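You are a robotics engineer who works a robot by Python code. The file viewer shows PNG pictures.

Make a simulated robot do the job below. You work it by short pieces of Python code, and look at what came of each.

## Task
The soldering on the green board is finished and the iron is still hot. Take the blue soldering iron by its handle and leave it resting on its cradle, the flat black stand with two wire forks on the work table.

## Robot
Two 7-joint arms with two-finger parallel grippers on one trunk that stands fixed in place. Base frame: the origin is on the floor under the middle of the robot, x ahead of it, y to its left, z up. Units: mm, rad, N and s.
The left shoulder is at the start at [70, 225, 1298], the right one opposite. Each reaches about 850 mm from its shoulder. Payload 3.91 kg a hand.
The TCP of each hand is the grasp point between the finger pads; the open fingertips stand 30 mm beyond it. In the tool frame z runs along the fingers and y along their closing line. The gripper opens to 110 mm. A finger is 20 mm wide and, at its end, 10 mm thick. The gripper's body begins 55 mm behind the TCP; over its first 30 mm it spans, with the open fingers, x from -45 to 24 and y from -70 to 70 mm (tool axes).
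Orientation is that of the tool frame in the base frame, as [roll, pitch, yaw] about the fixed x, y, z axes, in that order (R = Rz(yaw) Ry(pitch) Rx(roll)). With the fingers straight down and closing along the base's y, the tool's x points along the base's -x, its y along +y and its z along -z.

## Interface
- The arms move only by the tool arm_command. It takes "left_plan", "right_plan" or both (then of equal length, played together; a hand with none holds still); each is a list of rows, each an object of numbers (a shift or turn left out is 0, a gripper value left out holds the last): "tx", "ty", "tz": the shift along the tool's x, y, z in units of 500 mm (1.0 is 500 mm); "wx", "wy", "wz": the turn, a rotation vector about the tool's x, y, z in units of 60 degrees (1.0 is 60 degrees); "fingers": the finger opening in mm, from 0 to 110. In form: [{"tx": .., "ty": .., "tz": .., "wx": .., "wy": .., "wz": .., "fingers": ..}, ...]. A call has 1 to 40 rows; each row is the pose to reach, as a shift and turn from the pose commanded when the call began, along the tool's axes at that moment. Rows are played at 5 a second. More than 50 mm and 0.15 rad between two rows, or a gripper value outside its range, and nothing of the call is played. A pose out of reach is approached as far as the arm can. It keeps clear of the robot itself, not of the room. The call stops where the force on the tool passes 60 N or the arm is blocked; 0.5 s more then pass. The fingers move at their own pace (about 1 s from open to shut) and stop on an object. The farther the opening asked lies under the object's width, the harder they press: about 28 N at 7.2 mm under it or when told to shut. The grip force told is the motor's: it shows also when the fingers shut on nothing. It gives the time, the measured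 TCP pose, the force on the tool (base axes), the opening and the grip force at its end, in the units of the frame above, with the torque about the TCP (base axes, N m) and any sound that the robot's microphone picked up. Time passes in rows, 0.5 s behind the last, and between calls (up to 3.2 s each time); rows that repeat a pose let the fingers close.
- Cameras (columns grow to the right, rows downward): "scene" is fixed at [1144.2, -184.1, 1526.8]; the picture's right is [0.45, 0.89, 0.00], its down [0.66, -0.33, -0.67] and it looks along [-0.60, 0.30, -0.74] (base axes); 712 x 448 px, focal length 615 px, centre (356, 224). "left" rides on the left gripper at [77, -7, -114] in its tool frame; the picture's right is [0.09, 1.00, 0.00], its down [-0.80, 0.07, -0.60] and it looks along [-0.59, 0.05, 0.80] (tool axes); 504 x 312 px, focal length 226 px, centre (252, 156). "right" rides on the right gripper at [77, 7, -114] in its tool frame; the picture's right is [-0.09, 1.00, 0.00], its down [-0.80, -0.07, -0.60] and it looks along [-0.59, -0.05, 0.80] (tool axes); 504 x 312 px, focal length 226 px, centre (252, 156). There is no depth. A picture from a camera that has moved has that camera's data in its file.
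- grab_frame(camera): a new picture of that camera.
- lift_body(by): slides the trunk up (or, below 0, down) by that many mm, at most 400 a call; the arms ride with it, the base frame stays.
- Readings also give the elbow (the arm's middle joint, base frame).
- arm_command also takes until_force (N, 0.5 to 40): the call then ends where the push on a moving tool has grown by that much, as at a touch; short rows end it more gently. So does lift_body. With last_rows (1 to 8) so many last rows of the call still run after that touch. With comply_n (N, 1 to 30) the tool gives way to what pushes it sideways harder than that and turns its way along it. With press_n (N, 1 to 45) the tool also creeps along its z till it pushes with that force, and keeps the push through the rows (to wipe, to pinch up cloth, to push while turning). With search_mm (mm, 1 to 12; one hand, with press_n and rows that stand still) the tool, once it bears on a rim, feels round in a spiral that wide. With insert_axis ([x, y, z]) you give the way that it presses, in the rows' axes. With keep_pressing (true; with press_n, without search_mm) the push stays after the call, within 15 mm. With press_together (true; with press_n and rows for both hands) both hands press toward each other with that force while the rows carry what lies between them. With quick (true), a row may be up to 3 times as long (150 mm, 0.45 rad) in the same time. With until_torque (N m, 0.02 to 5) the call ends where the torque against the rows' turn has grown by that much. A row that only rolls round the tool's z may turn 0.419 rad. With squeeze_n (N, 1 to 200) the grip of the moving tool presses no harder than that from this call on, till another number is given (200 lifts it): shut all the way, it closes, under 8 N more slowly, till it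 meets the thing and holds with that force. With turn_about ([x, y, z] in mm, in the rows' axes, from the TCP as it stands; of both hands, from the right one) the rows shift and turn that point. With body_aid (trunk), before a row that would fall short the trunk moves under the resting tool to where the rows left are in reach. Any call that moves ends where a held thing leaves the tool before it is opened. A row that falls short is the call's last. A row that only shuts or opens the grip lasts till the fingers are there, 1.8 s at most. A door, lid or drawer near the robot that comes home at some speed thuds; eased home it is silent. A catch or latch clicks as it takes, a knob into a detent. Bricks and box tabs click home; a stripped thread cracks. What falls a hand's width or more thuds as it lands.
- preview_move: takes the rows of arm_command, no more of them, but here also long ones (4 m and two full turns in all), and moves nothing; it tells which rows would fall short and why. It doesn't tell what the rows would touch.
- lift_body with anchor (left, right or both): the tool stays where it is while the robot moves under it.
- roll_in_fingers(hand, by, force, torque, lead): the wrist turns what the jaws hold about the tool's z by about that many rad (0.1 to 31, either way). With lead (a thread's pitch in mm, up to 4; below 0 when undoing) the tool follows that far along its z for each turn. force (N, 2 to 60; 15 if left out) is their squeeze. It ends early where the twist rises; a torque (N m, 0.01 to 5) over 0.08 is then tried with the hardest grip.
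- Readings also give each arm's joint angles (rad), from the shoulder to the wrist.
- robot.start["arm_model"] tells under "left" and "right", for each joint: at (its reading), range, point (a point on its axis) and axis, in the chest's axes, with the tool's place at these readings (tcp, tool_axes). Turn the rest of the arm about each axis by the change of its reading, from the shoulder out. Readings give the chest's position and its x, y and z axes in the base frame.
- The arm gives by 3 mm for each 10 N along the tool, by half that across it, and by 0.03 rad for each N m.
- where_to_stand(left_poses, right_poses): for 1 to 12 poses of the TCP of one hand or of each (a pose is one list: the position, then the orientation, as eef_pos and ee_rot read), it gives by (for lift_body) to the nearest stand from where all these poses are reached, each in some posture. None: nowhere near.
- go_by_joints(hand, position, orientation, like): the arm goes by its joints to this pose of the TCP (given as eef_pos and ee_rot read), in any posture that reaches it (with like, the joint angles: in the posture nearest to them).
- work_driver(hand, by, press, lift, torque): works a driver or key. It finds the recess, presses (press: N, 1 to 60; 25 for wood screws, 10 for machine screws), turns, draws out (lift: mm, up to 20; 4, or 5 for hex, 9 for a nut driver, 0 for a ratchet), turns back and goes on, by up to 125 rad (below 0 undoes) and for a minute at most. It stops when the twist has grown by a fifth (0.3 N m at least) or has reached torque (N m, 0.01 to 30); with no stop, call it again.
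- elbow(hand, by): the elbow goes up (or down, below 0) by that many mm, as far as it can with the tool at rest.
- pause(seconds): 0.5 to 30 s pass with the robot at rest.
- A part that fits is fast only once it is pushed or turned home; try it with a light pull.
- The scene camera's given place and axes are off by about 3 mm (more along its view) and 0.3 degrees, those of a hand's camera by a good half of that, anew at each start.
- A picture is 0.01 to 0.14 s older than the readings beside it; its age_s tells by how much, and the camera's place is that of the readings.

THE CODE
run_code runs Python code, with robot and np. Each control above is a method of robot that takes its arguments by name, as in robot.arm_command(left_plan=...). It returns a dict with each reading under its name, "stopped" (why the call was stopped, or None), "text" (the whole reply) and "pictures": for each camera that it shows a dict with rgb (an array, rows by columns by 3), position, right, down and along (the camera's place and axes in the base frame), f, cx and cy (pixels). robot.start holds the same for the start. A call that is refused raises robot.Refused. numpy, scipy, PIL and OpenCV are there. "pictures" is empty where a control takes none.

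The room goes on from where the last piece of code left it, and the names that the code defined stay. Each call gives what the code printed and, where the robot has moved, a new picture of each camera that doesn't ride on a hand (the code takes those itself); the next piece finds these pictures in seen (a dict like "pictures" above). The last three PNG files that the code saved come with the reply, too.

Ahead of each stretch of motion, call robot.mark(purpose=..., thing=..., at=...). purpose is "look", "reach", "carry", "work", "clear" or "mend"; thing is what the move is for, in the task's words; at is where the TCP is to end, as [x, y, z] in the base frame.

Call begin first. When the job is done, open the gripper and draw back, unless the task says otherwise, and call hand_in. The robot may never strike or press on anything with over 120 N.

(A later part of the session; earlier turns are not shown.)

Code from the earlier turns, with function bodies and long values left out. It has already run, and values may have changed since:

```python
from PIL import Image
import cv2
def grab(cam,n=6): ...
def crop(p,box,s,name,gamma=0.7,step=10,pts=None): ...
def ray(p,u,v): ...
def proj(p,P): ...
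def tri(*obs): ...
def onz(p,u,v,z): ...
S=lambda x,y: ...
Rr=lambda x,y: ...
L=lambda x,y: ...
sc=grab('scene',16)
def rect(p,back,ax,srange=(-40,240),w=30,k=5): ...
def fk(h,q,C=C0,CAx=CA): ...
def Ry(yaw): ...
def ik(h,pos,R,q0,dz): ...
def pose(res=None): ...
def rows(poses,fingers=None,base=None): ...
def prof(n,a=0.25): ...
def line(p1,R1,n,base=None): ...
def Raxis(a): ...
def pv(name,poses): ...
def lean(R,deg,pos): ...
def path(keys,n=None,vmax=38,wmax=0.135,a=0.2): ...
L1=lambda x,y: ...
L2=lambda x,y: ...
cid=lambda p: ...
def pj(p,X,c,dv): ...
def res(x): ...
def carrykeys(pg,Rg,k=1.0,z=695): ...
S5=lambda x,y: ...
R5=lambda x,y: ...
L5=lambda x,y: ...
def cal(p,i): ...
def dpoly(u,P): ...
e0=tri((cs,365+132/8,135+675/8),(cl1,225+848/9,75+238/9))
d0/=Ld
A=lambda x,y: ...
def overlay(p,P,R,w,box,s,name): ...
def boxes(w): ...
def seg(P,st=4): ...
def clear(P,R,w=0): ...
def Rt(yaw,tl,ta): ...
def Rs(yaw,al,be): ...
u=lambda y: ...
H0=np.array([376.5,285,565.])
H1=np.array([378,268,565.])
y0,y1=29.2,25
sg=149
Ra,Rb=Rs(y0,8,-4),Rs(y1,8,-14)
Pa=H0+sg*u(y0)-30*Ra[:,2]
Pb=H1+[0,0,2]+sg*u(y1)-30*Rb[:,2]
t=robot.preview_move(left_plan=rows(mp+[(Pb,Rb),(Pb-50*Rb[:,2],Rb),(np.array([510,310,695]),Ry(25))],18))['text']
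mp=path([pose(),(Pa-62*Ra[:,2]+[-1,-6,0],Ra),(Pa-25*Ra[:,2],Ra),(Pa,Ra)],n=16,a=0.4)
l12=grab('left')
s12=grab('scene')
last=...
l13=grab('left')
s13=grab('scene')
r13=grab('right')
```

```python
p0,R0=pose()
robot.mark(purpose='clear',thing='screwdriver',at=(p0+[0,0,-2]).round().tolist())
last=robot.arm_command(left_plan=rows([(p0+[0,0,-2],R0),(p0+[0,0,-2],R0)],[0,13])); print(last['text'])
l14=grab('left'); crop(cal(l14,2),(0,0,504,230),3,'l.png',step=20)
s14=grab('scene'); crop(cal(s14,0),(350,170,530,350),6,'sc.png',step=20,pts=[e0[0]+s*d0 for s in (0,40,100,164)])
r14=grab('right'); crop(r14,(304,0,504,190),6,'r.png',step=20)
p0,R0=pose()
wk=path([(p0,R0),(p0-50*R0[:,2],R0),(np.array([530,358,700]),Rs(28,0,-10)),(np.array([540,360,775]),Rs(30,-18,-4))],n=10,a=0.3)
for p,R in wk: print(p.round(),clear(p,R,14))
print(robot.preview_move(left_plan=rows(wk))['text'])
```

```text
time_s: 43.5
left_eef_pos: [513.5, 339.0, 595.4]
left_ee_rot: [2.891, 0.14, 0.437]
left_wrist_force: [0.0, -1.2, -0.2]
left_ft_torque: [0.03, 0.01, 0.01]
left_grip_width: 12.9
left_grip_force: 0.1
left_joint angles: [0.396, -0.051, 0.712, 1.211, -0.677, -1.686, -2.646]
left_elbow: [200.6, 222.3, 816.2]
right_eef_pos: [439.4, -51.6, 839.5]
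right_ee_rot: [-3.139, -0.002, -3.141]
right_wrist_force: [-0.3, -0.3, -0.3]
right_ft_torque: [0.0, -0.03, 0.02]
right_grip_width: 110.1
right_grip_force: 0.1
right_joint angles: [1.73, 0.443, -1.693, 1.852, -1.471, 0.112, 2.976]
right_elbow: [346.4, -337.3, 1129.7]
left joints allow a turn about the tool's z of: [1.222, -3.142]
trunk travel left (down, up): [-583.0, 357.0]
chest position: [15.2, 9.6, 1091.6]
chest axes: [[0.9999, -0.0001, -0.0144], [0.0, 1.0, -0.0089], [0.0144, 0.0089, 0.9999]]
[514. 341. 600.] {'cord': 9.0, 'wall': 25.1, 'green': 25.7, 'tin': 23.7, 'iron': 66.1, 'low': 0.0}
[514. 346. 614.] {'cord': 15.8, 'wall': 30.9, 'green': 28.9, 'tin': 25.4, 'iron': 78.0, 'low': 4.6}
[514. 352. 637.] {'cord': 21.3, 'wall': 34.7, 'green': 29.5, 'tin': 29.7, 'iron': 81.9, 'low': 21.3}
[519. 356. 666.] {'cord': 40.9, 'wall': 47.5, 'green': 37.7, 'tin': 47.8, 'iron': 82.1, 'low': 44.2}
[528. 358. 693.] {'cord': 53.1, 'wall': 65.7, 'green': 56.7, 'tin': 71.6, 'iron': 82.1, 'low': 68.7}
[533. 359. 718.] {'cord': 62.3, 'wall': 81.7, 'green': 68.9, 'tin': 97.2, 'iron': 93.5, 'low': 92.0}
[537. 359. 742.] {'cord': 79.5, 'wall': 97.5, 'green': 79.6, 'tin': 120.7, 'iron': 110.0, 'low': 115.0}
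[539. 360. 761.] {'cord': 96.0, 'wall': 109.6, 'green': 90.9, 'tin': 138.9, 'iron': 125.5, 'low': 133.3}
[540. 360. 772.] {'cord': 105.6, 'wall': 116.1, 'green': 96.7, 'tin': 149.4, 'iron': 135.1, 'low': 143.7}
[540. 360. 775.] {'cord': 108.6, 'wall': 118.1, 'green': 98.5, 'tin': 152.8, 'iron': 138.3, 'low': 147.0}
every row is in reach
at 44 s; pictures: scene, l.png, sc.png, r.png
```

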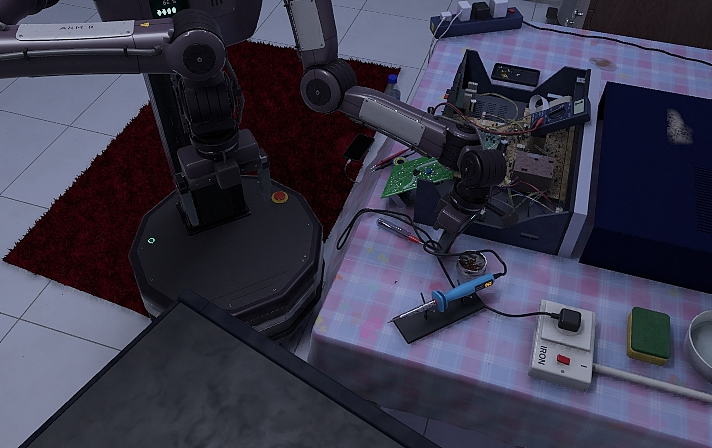

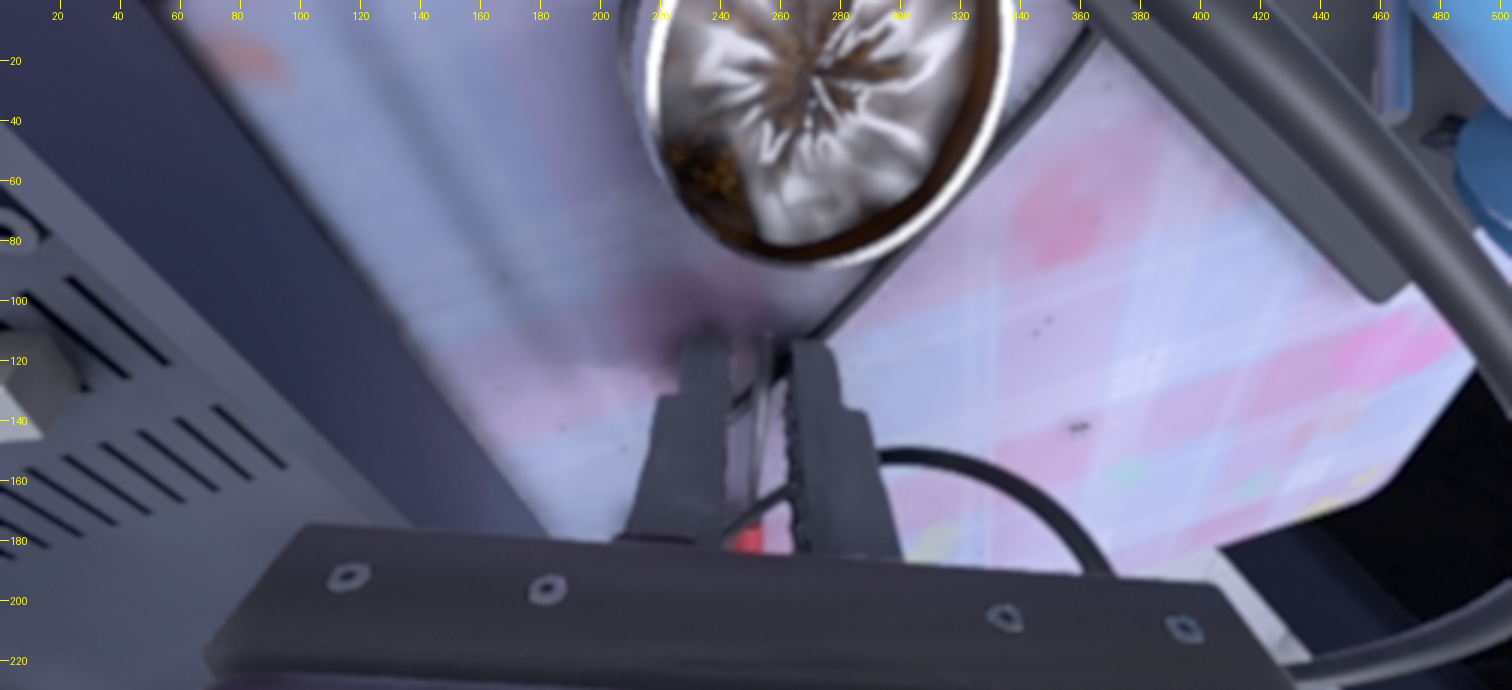

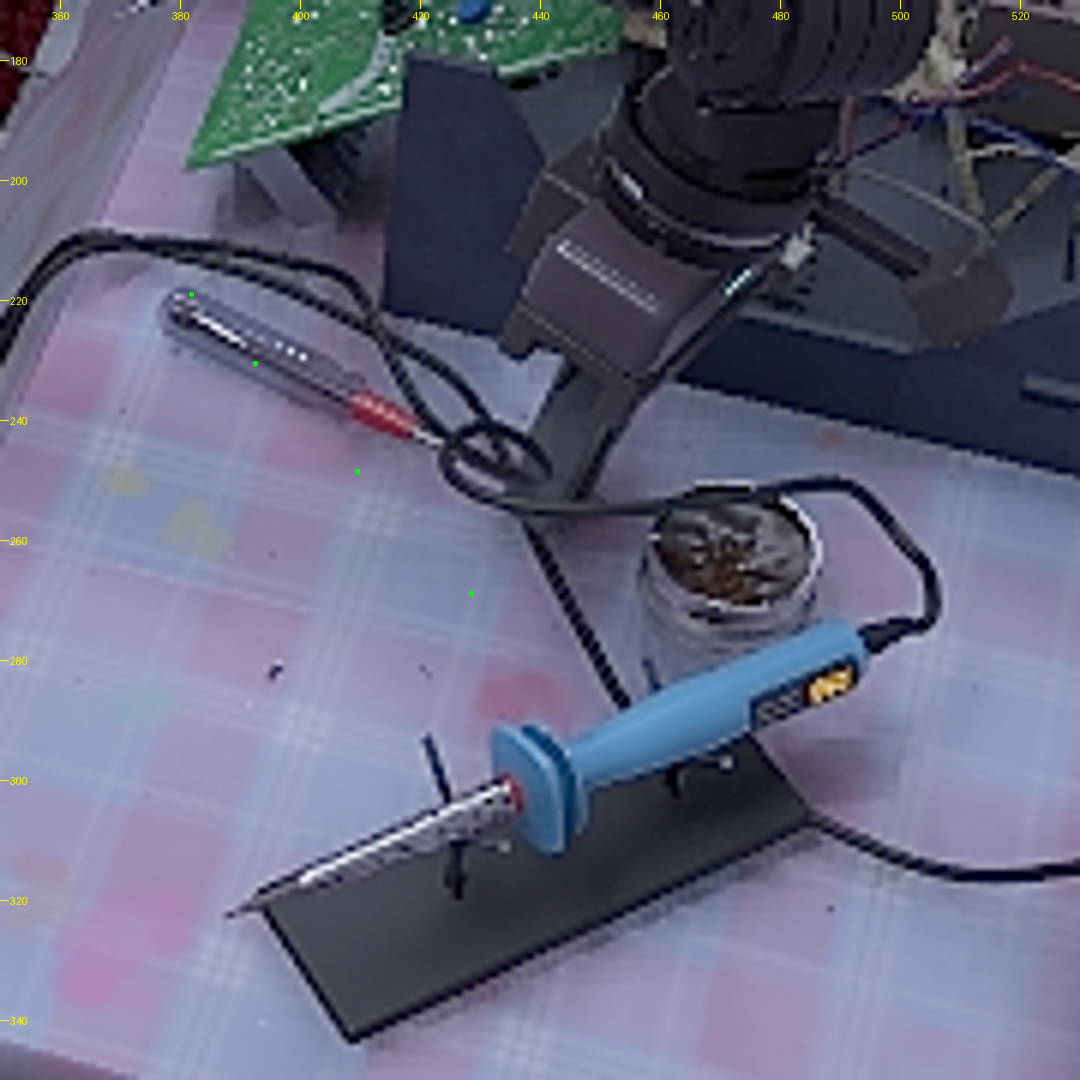

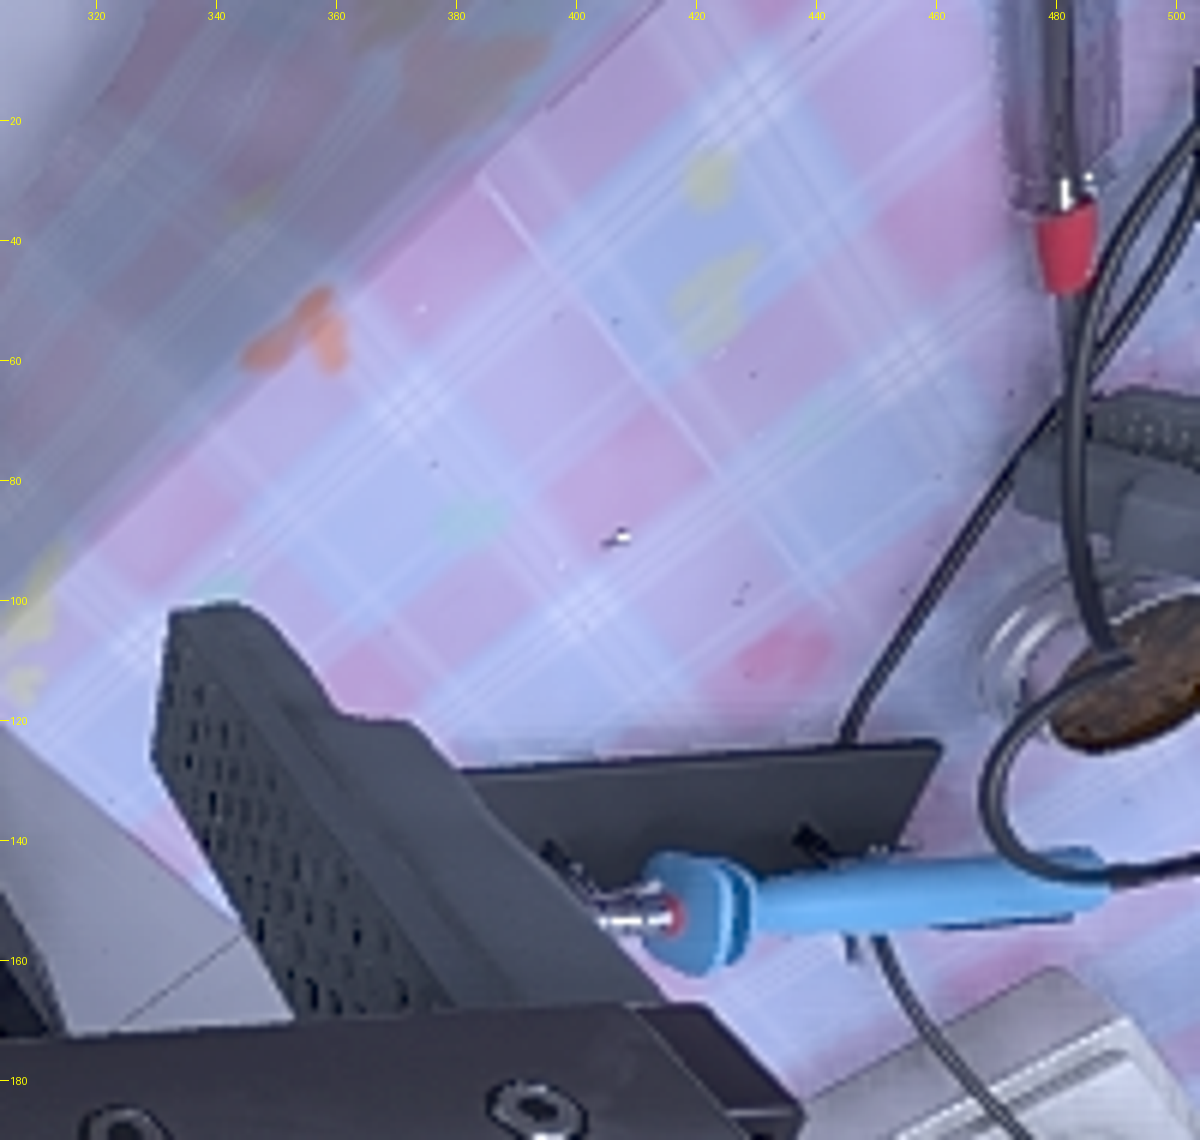

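```python
wk=path([(p0,R0),(p0-50*R0[:,2],R0),(np.array([530,358,700]),Rs(28,0,-10)),(np.array([540,360,775]),Rs(30,-18,-4))],n=12,a=0.35)
robot.mark(purpose='clear',thing='hand clear of the soldering iron and screwdriver',at=wk[-1][0].round().tolist())
last=robot.arm_command(left_plan=rows(wk,[13 if p[2]<715 else 80 for p,_ in wk])); print(last['text'])
l15=grab('left'); crop(cal(l15,2),(0,0,504,230),3,'l.png',step=20)
s15=grab('scene'); crop(cal(s15,0),(350,190,530,350),7,'sc.png',step=20,pts=[e0[0]+s*d0 for s in (0,40,100,164)])
r15=grab('right'); crop(r15,(304,0,504,190),6,'r.png',step=20)
```

```text
time_s: 46.3
left_eef_pos: [538.8, 359.9, 776.3]
left_ee_rot: [3.073, -0.314, 0.518]
left_wrist_force: [0.7, -0.4, 0.0]
left_ft_torque: [0.04, 0.0, 0.03]
left_grip_width: 80.7
left_grip_force: 0.0
left_joint angles: [0.335, -0.066, 0.504, 1.803, -0.763, -1.794, -2.41]
left_elbow: [183.6, 217.6, 812.4]
right_eef_pos: [439.5, -51.5, 839.5]
right_ee_rot: [-3.139, -0.002, -3.141]
right_wrist_force: [-0.2, -0.4, -0.4]
right_ft_torque: [0.0, -0.02, 0.01]
right_grip_width: 110.1
right_grip_force: 0.0
right_joint angles: [1.73, 0.443, -1.693, 1.85, -1.471, 0.112, 2.976]
right_elbow: [346.4, -337.3, 1129.7]
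left joints allow a turn about the tool's z of: [1.047, -2.443]
trunk travel left (down, up): [-583.0, 357.0]
chest position: [15.1, 9.6, 1091.6]
chest axes: [[0.9999, -0.0001, -0.0143], [0.0, 1.0, -0.0088], [0.0143, 0.0088, 0.9999]]
at 46 s; pictures: scene, l.png, sc.png, r.png
```

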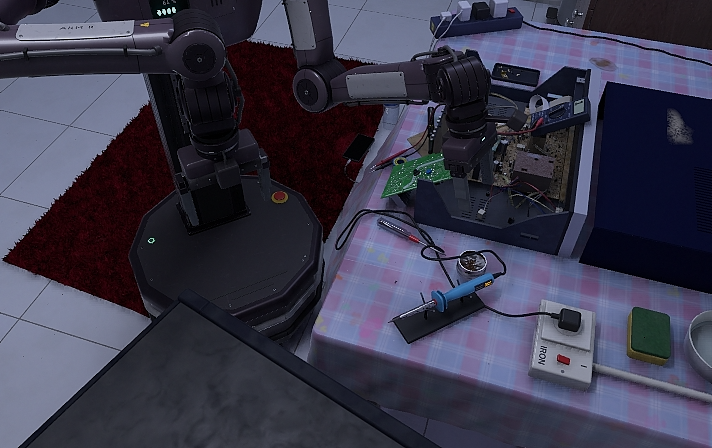

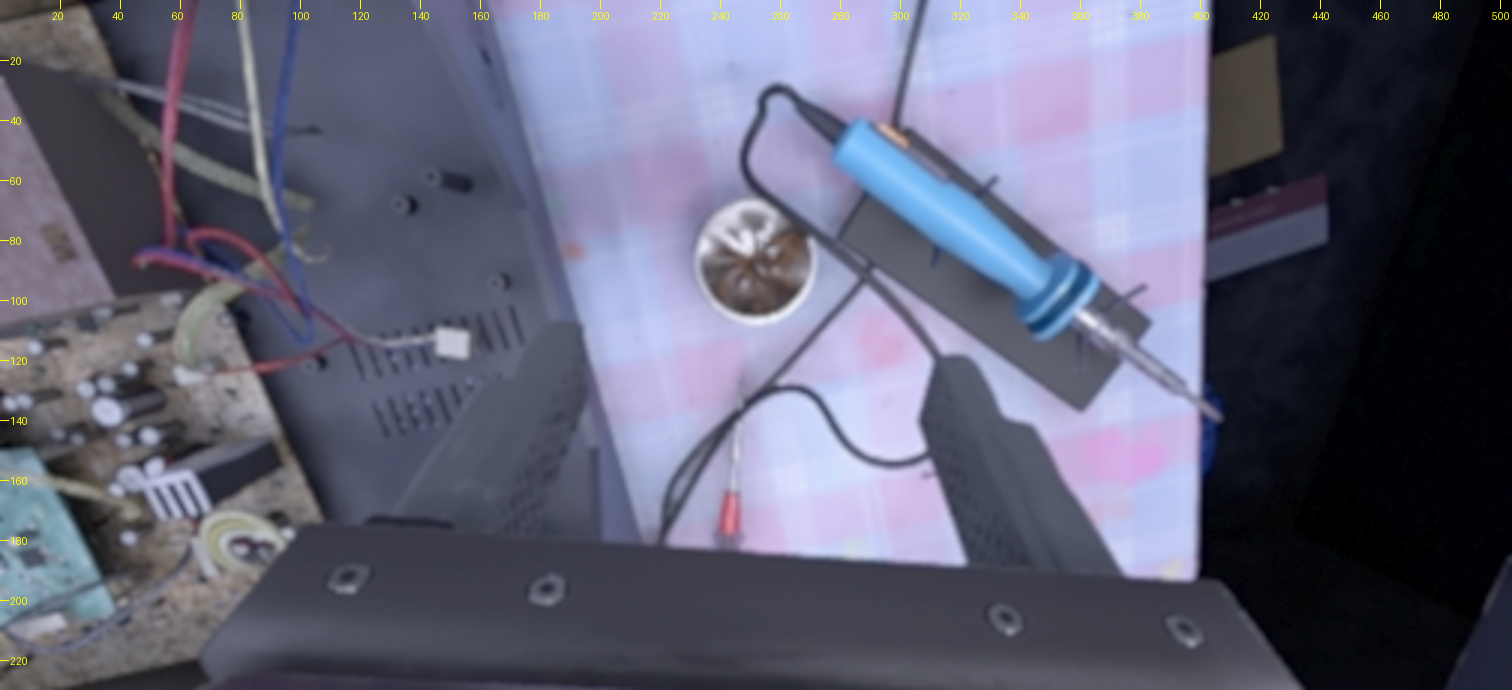

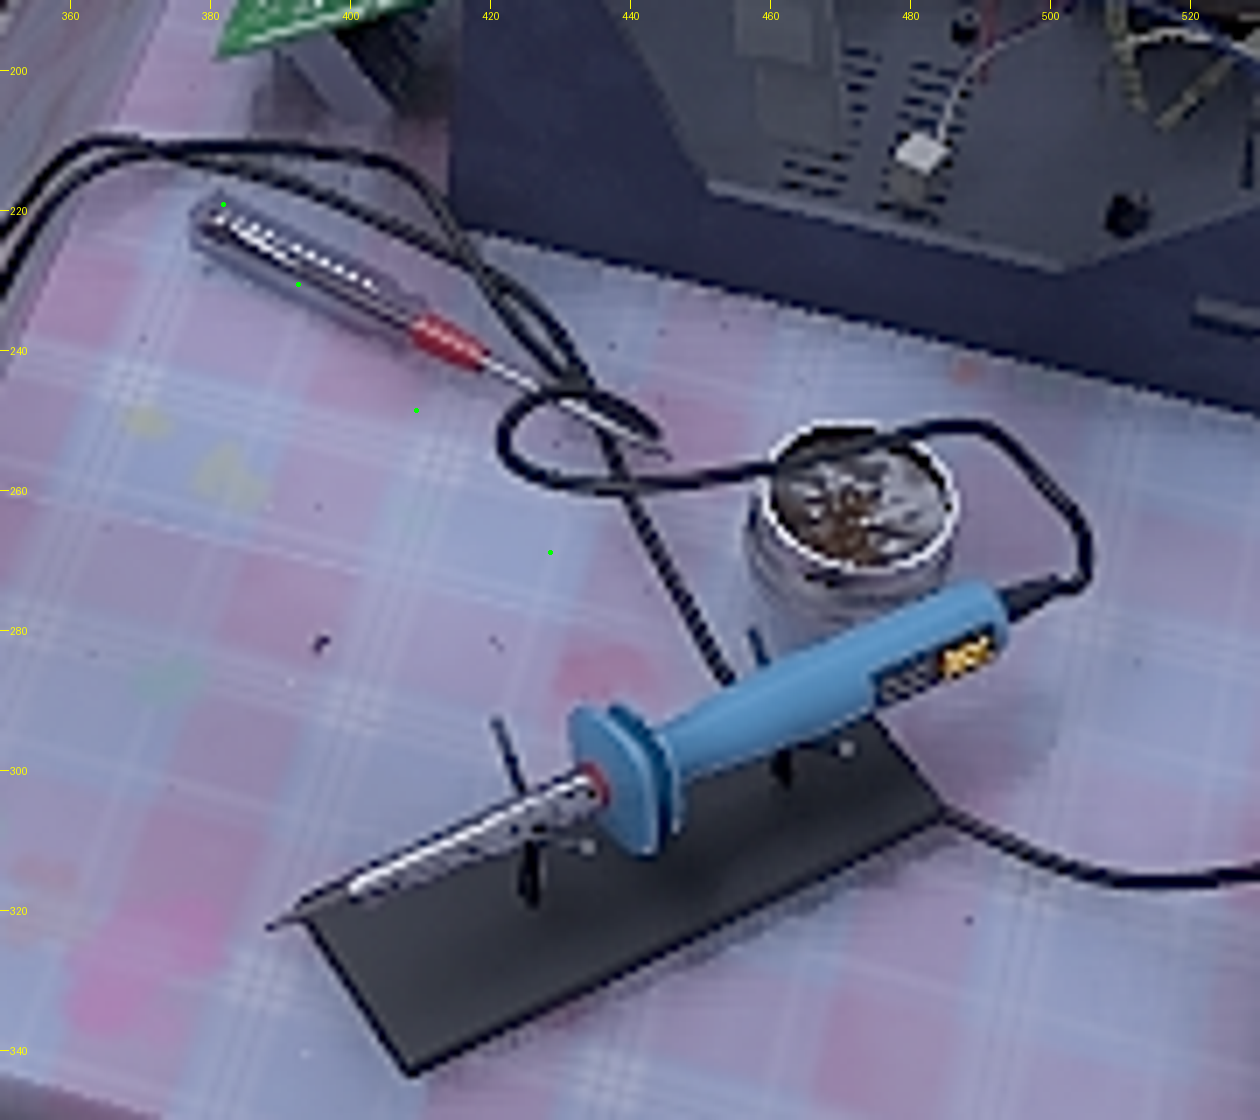

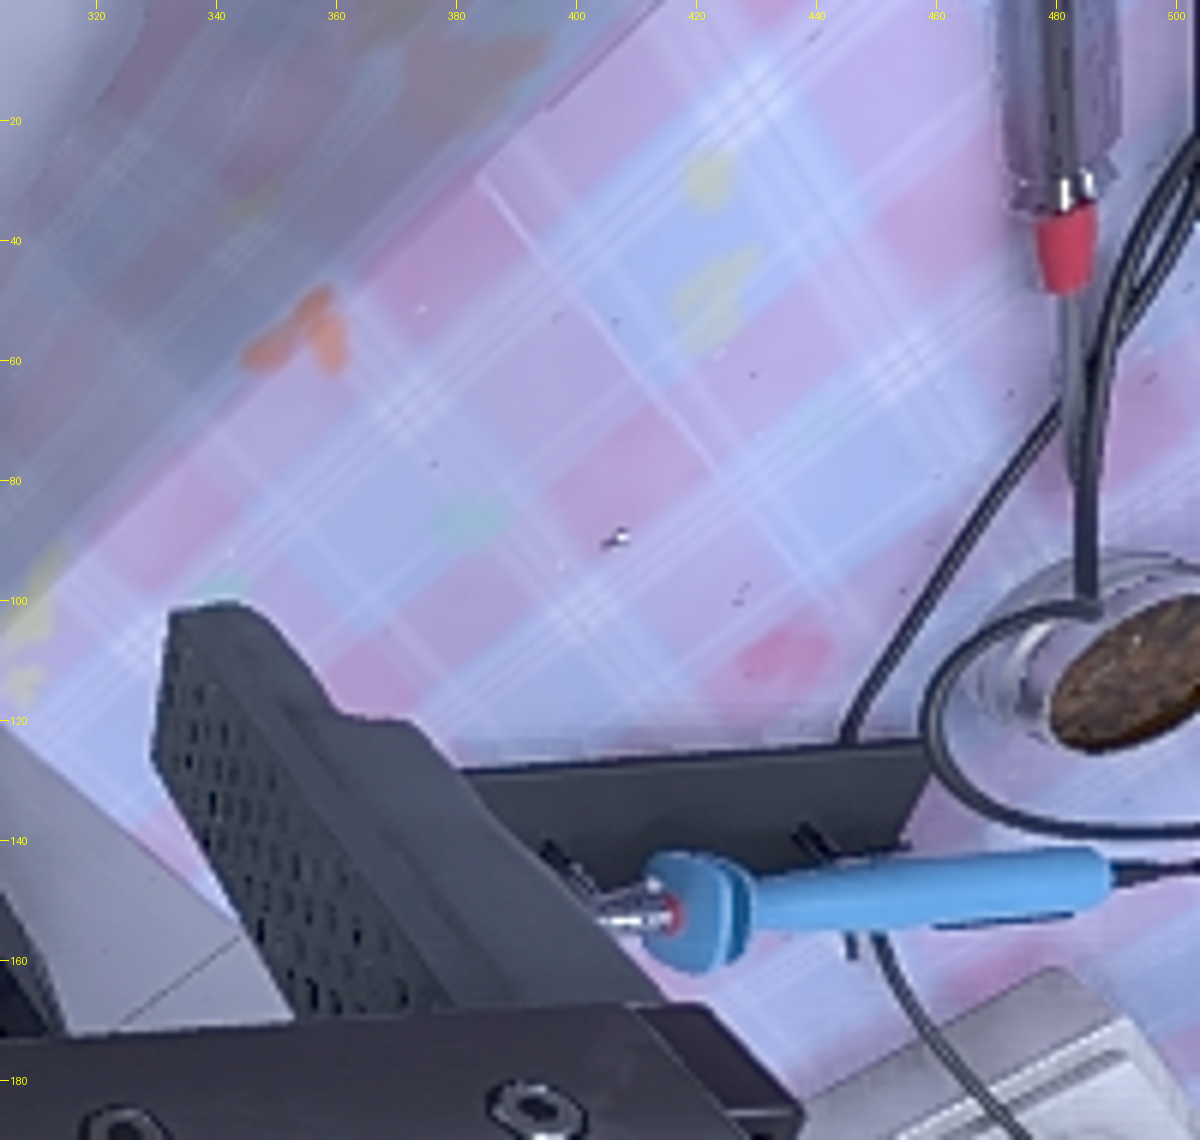

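```python
last=robot.pause(seconds=2)
s16=grab('scene'); l16=grab('left')
c_s,c_l,c_r=cal(s15,0),cal(l15,2),cal(r15,1)
F=lambda x,y:(c_s,350+x/7,190+y/7)
he=onz(*F(210,217),565.5); re_,e=tri(F(484,361),(c_l,732/3,493/3),(c_r,304+1068/6,292/6)); dd=(re_-he)/np.linalg.norm(re_-he)
print(he,re_,e,'angle',np.degrees(np.arccos(dd@d0)),{s:np.linalg.norm(he+s*dd-e0[0]-s*d0).round(1) for s in (0,50,82,101,164)})
print('iron tip',tri(F(266,929),(c_l,1224/3,420/3)),'back',tri(F(997,610),(c_l,848/3,140/3)))
print('tin',tri((c_s,472.8,260.6),(c_l,756/3,261/3)))
crop(cal(s16,0),(350,190,530,350),7,'sc.png',step=20)
def dif(a,b):
    a=cv2.GaussianBlur(a['rgb'].astype('f'),(3,3),0);b=cv2.GaussianBlur(b['rgb'].astype('f'),(3,3),0); b*=np.median((a+1)/(b+1)); return np.clip(np.abs(a-b)*5,0,255).astype(np.uint8)
Image.fromarray(np.hstack([dif(s15,s16),dif(sc,s16)])).save('d.png')
crop(s16,(0,0,712,448),2,'a.png',gamma=0.55,step=20)
```

```text
[378.1 262.8 565.5] [467.6 306.7 568.7] [[0.3, 0.0], [-0.5, 0.7], [-1.1, 0.6]] angle 20.42181981354177 {0: np.float64(7.2), 50: np.float64(10.8), 82: np.float64(22.1), 101: np.float64(28.8), 164: np.float64(51.1)}
iron tip (array([636.6, 137.6, 614.8]), [[-0.1, -0.0], [-0.0, -0.1]]) back (array([634.1, 360.5, 611.9]), [[-0.6, -0.1], [-0.2, -0.9]])
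tin (array([574.1, 362.8, 592.6]), [[0.4, 0.2], [0.1, 0.7]])
at 48 s; pictures: scene, sc.png, d.png, a.png
```

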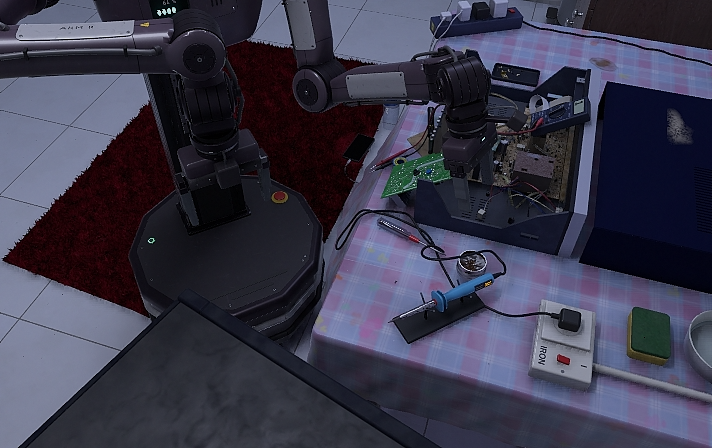

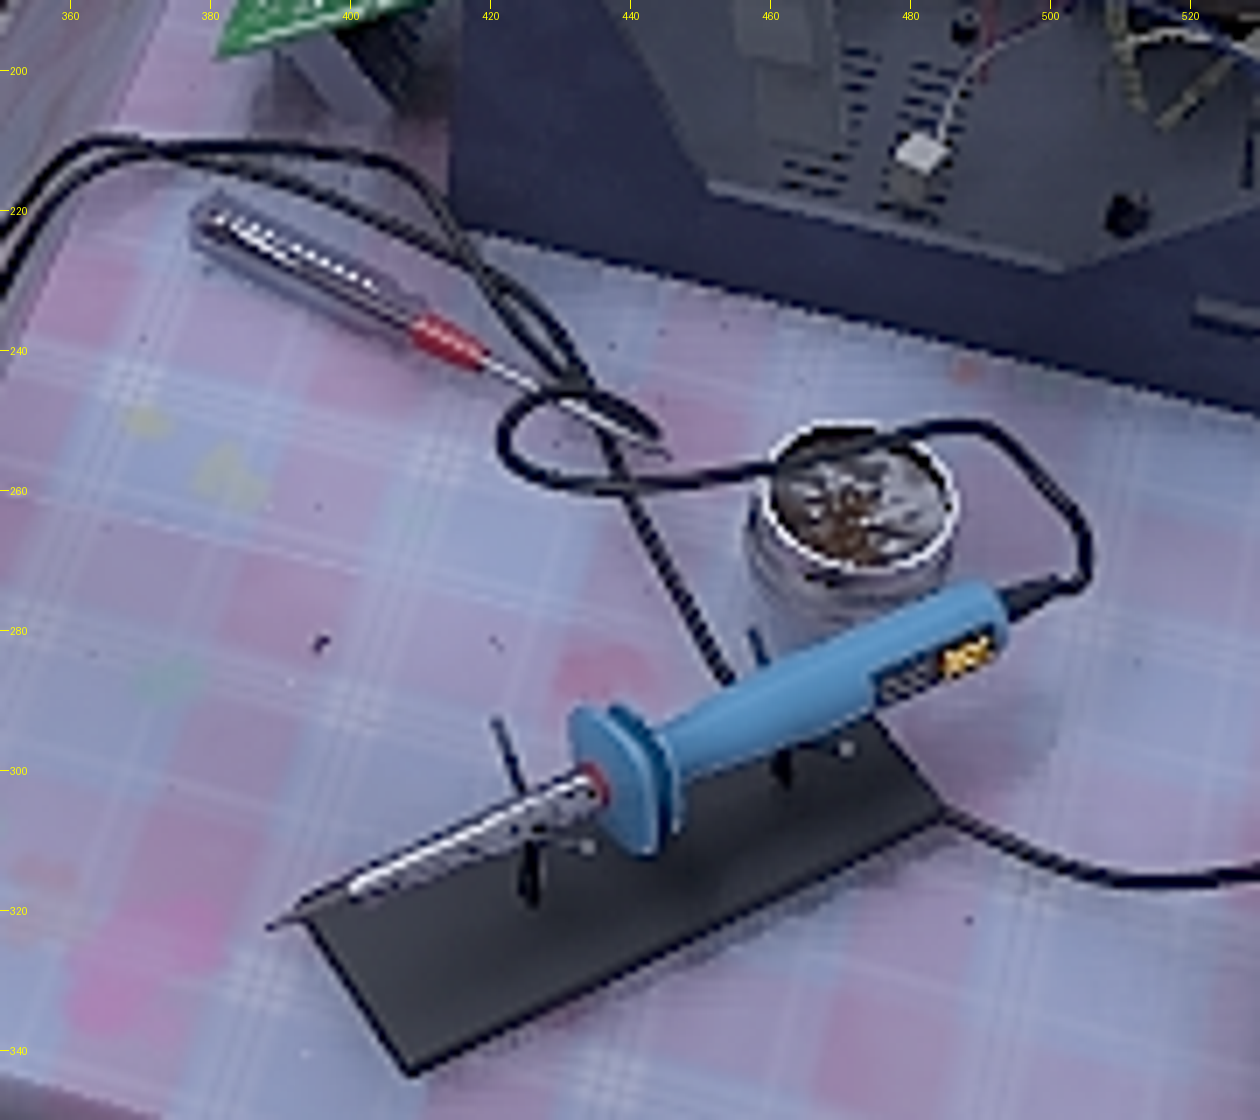

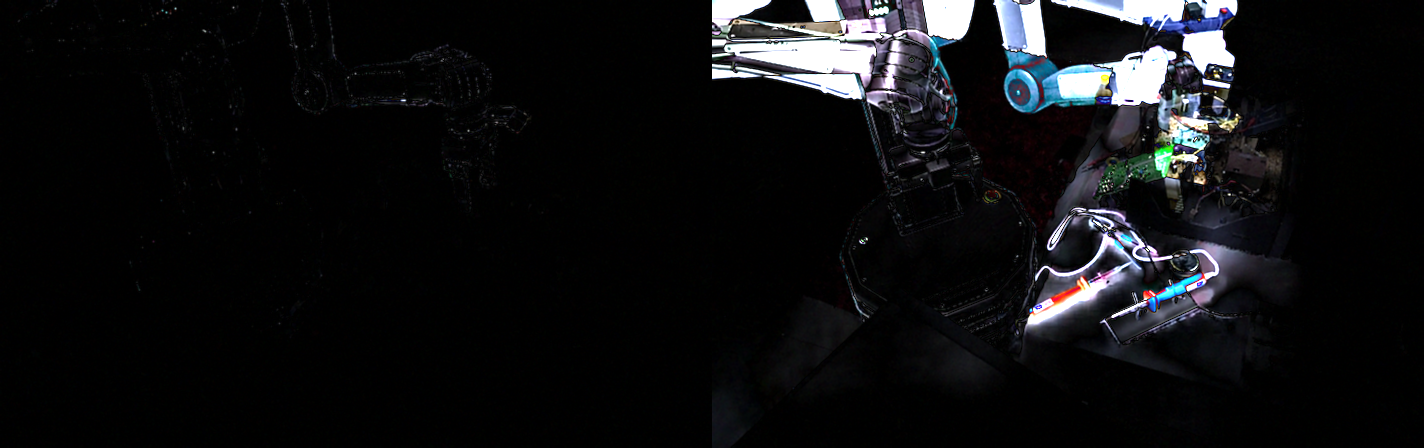

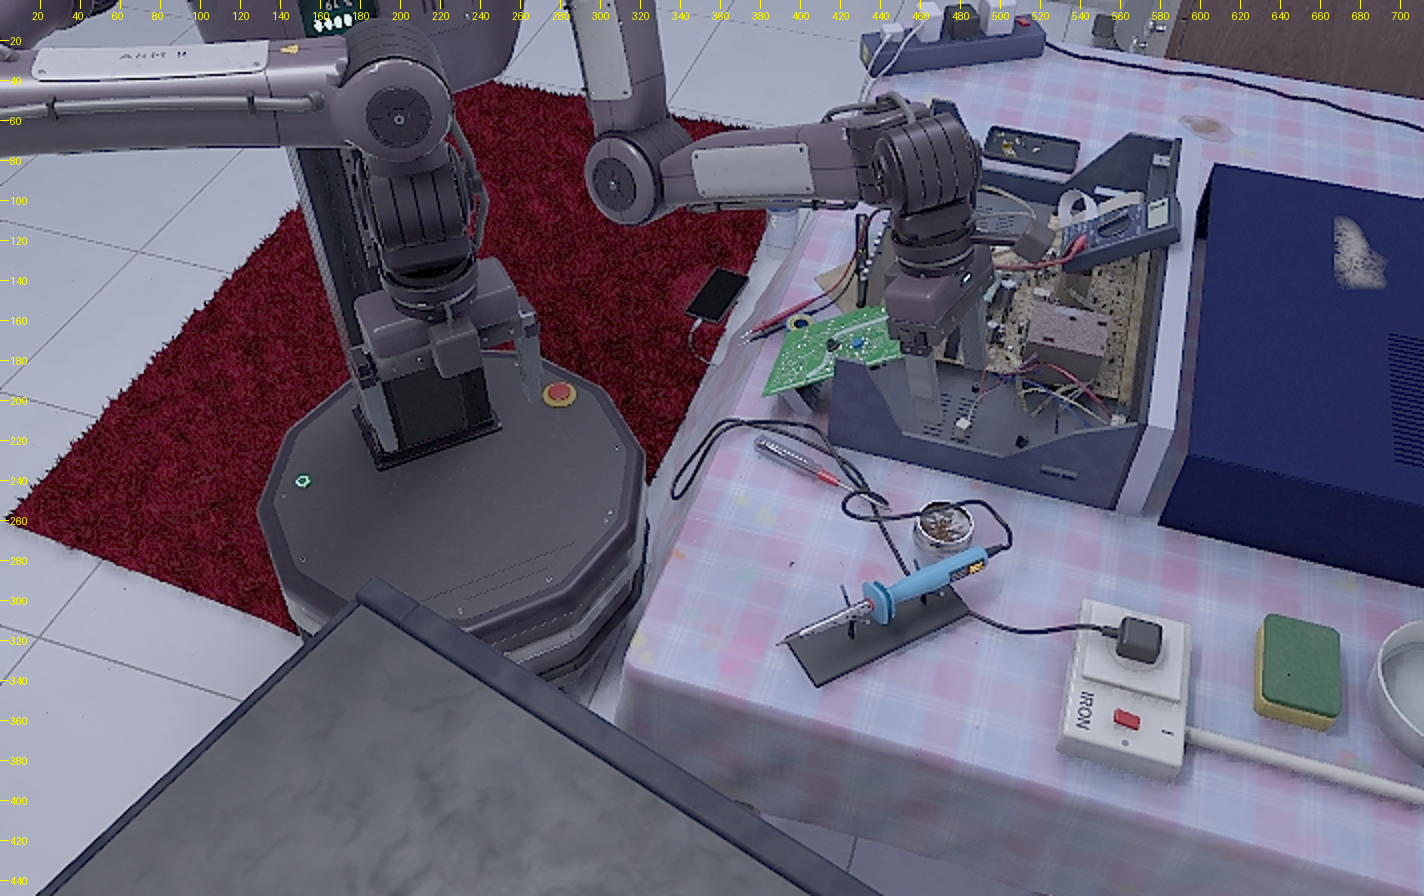

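Request:
hand_in()

```text
Handed in.
```

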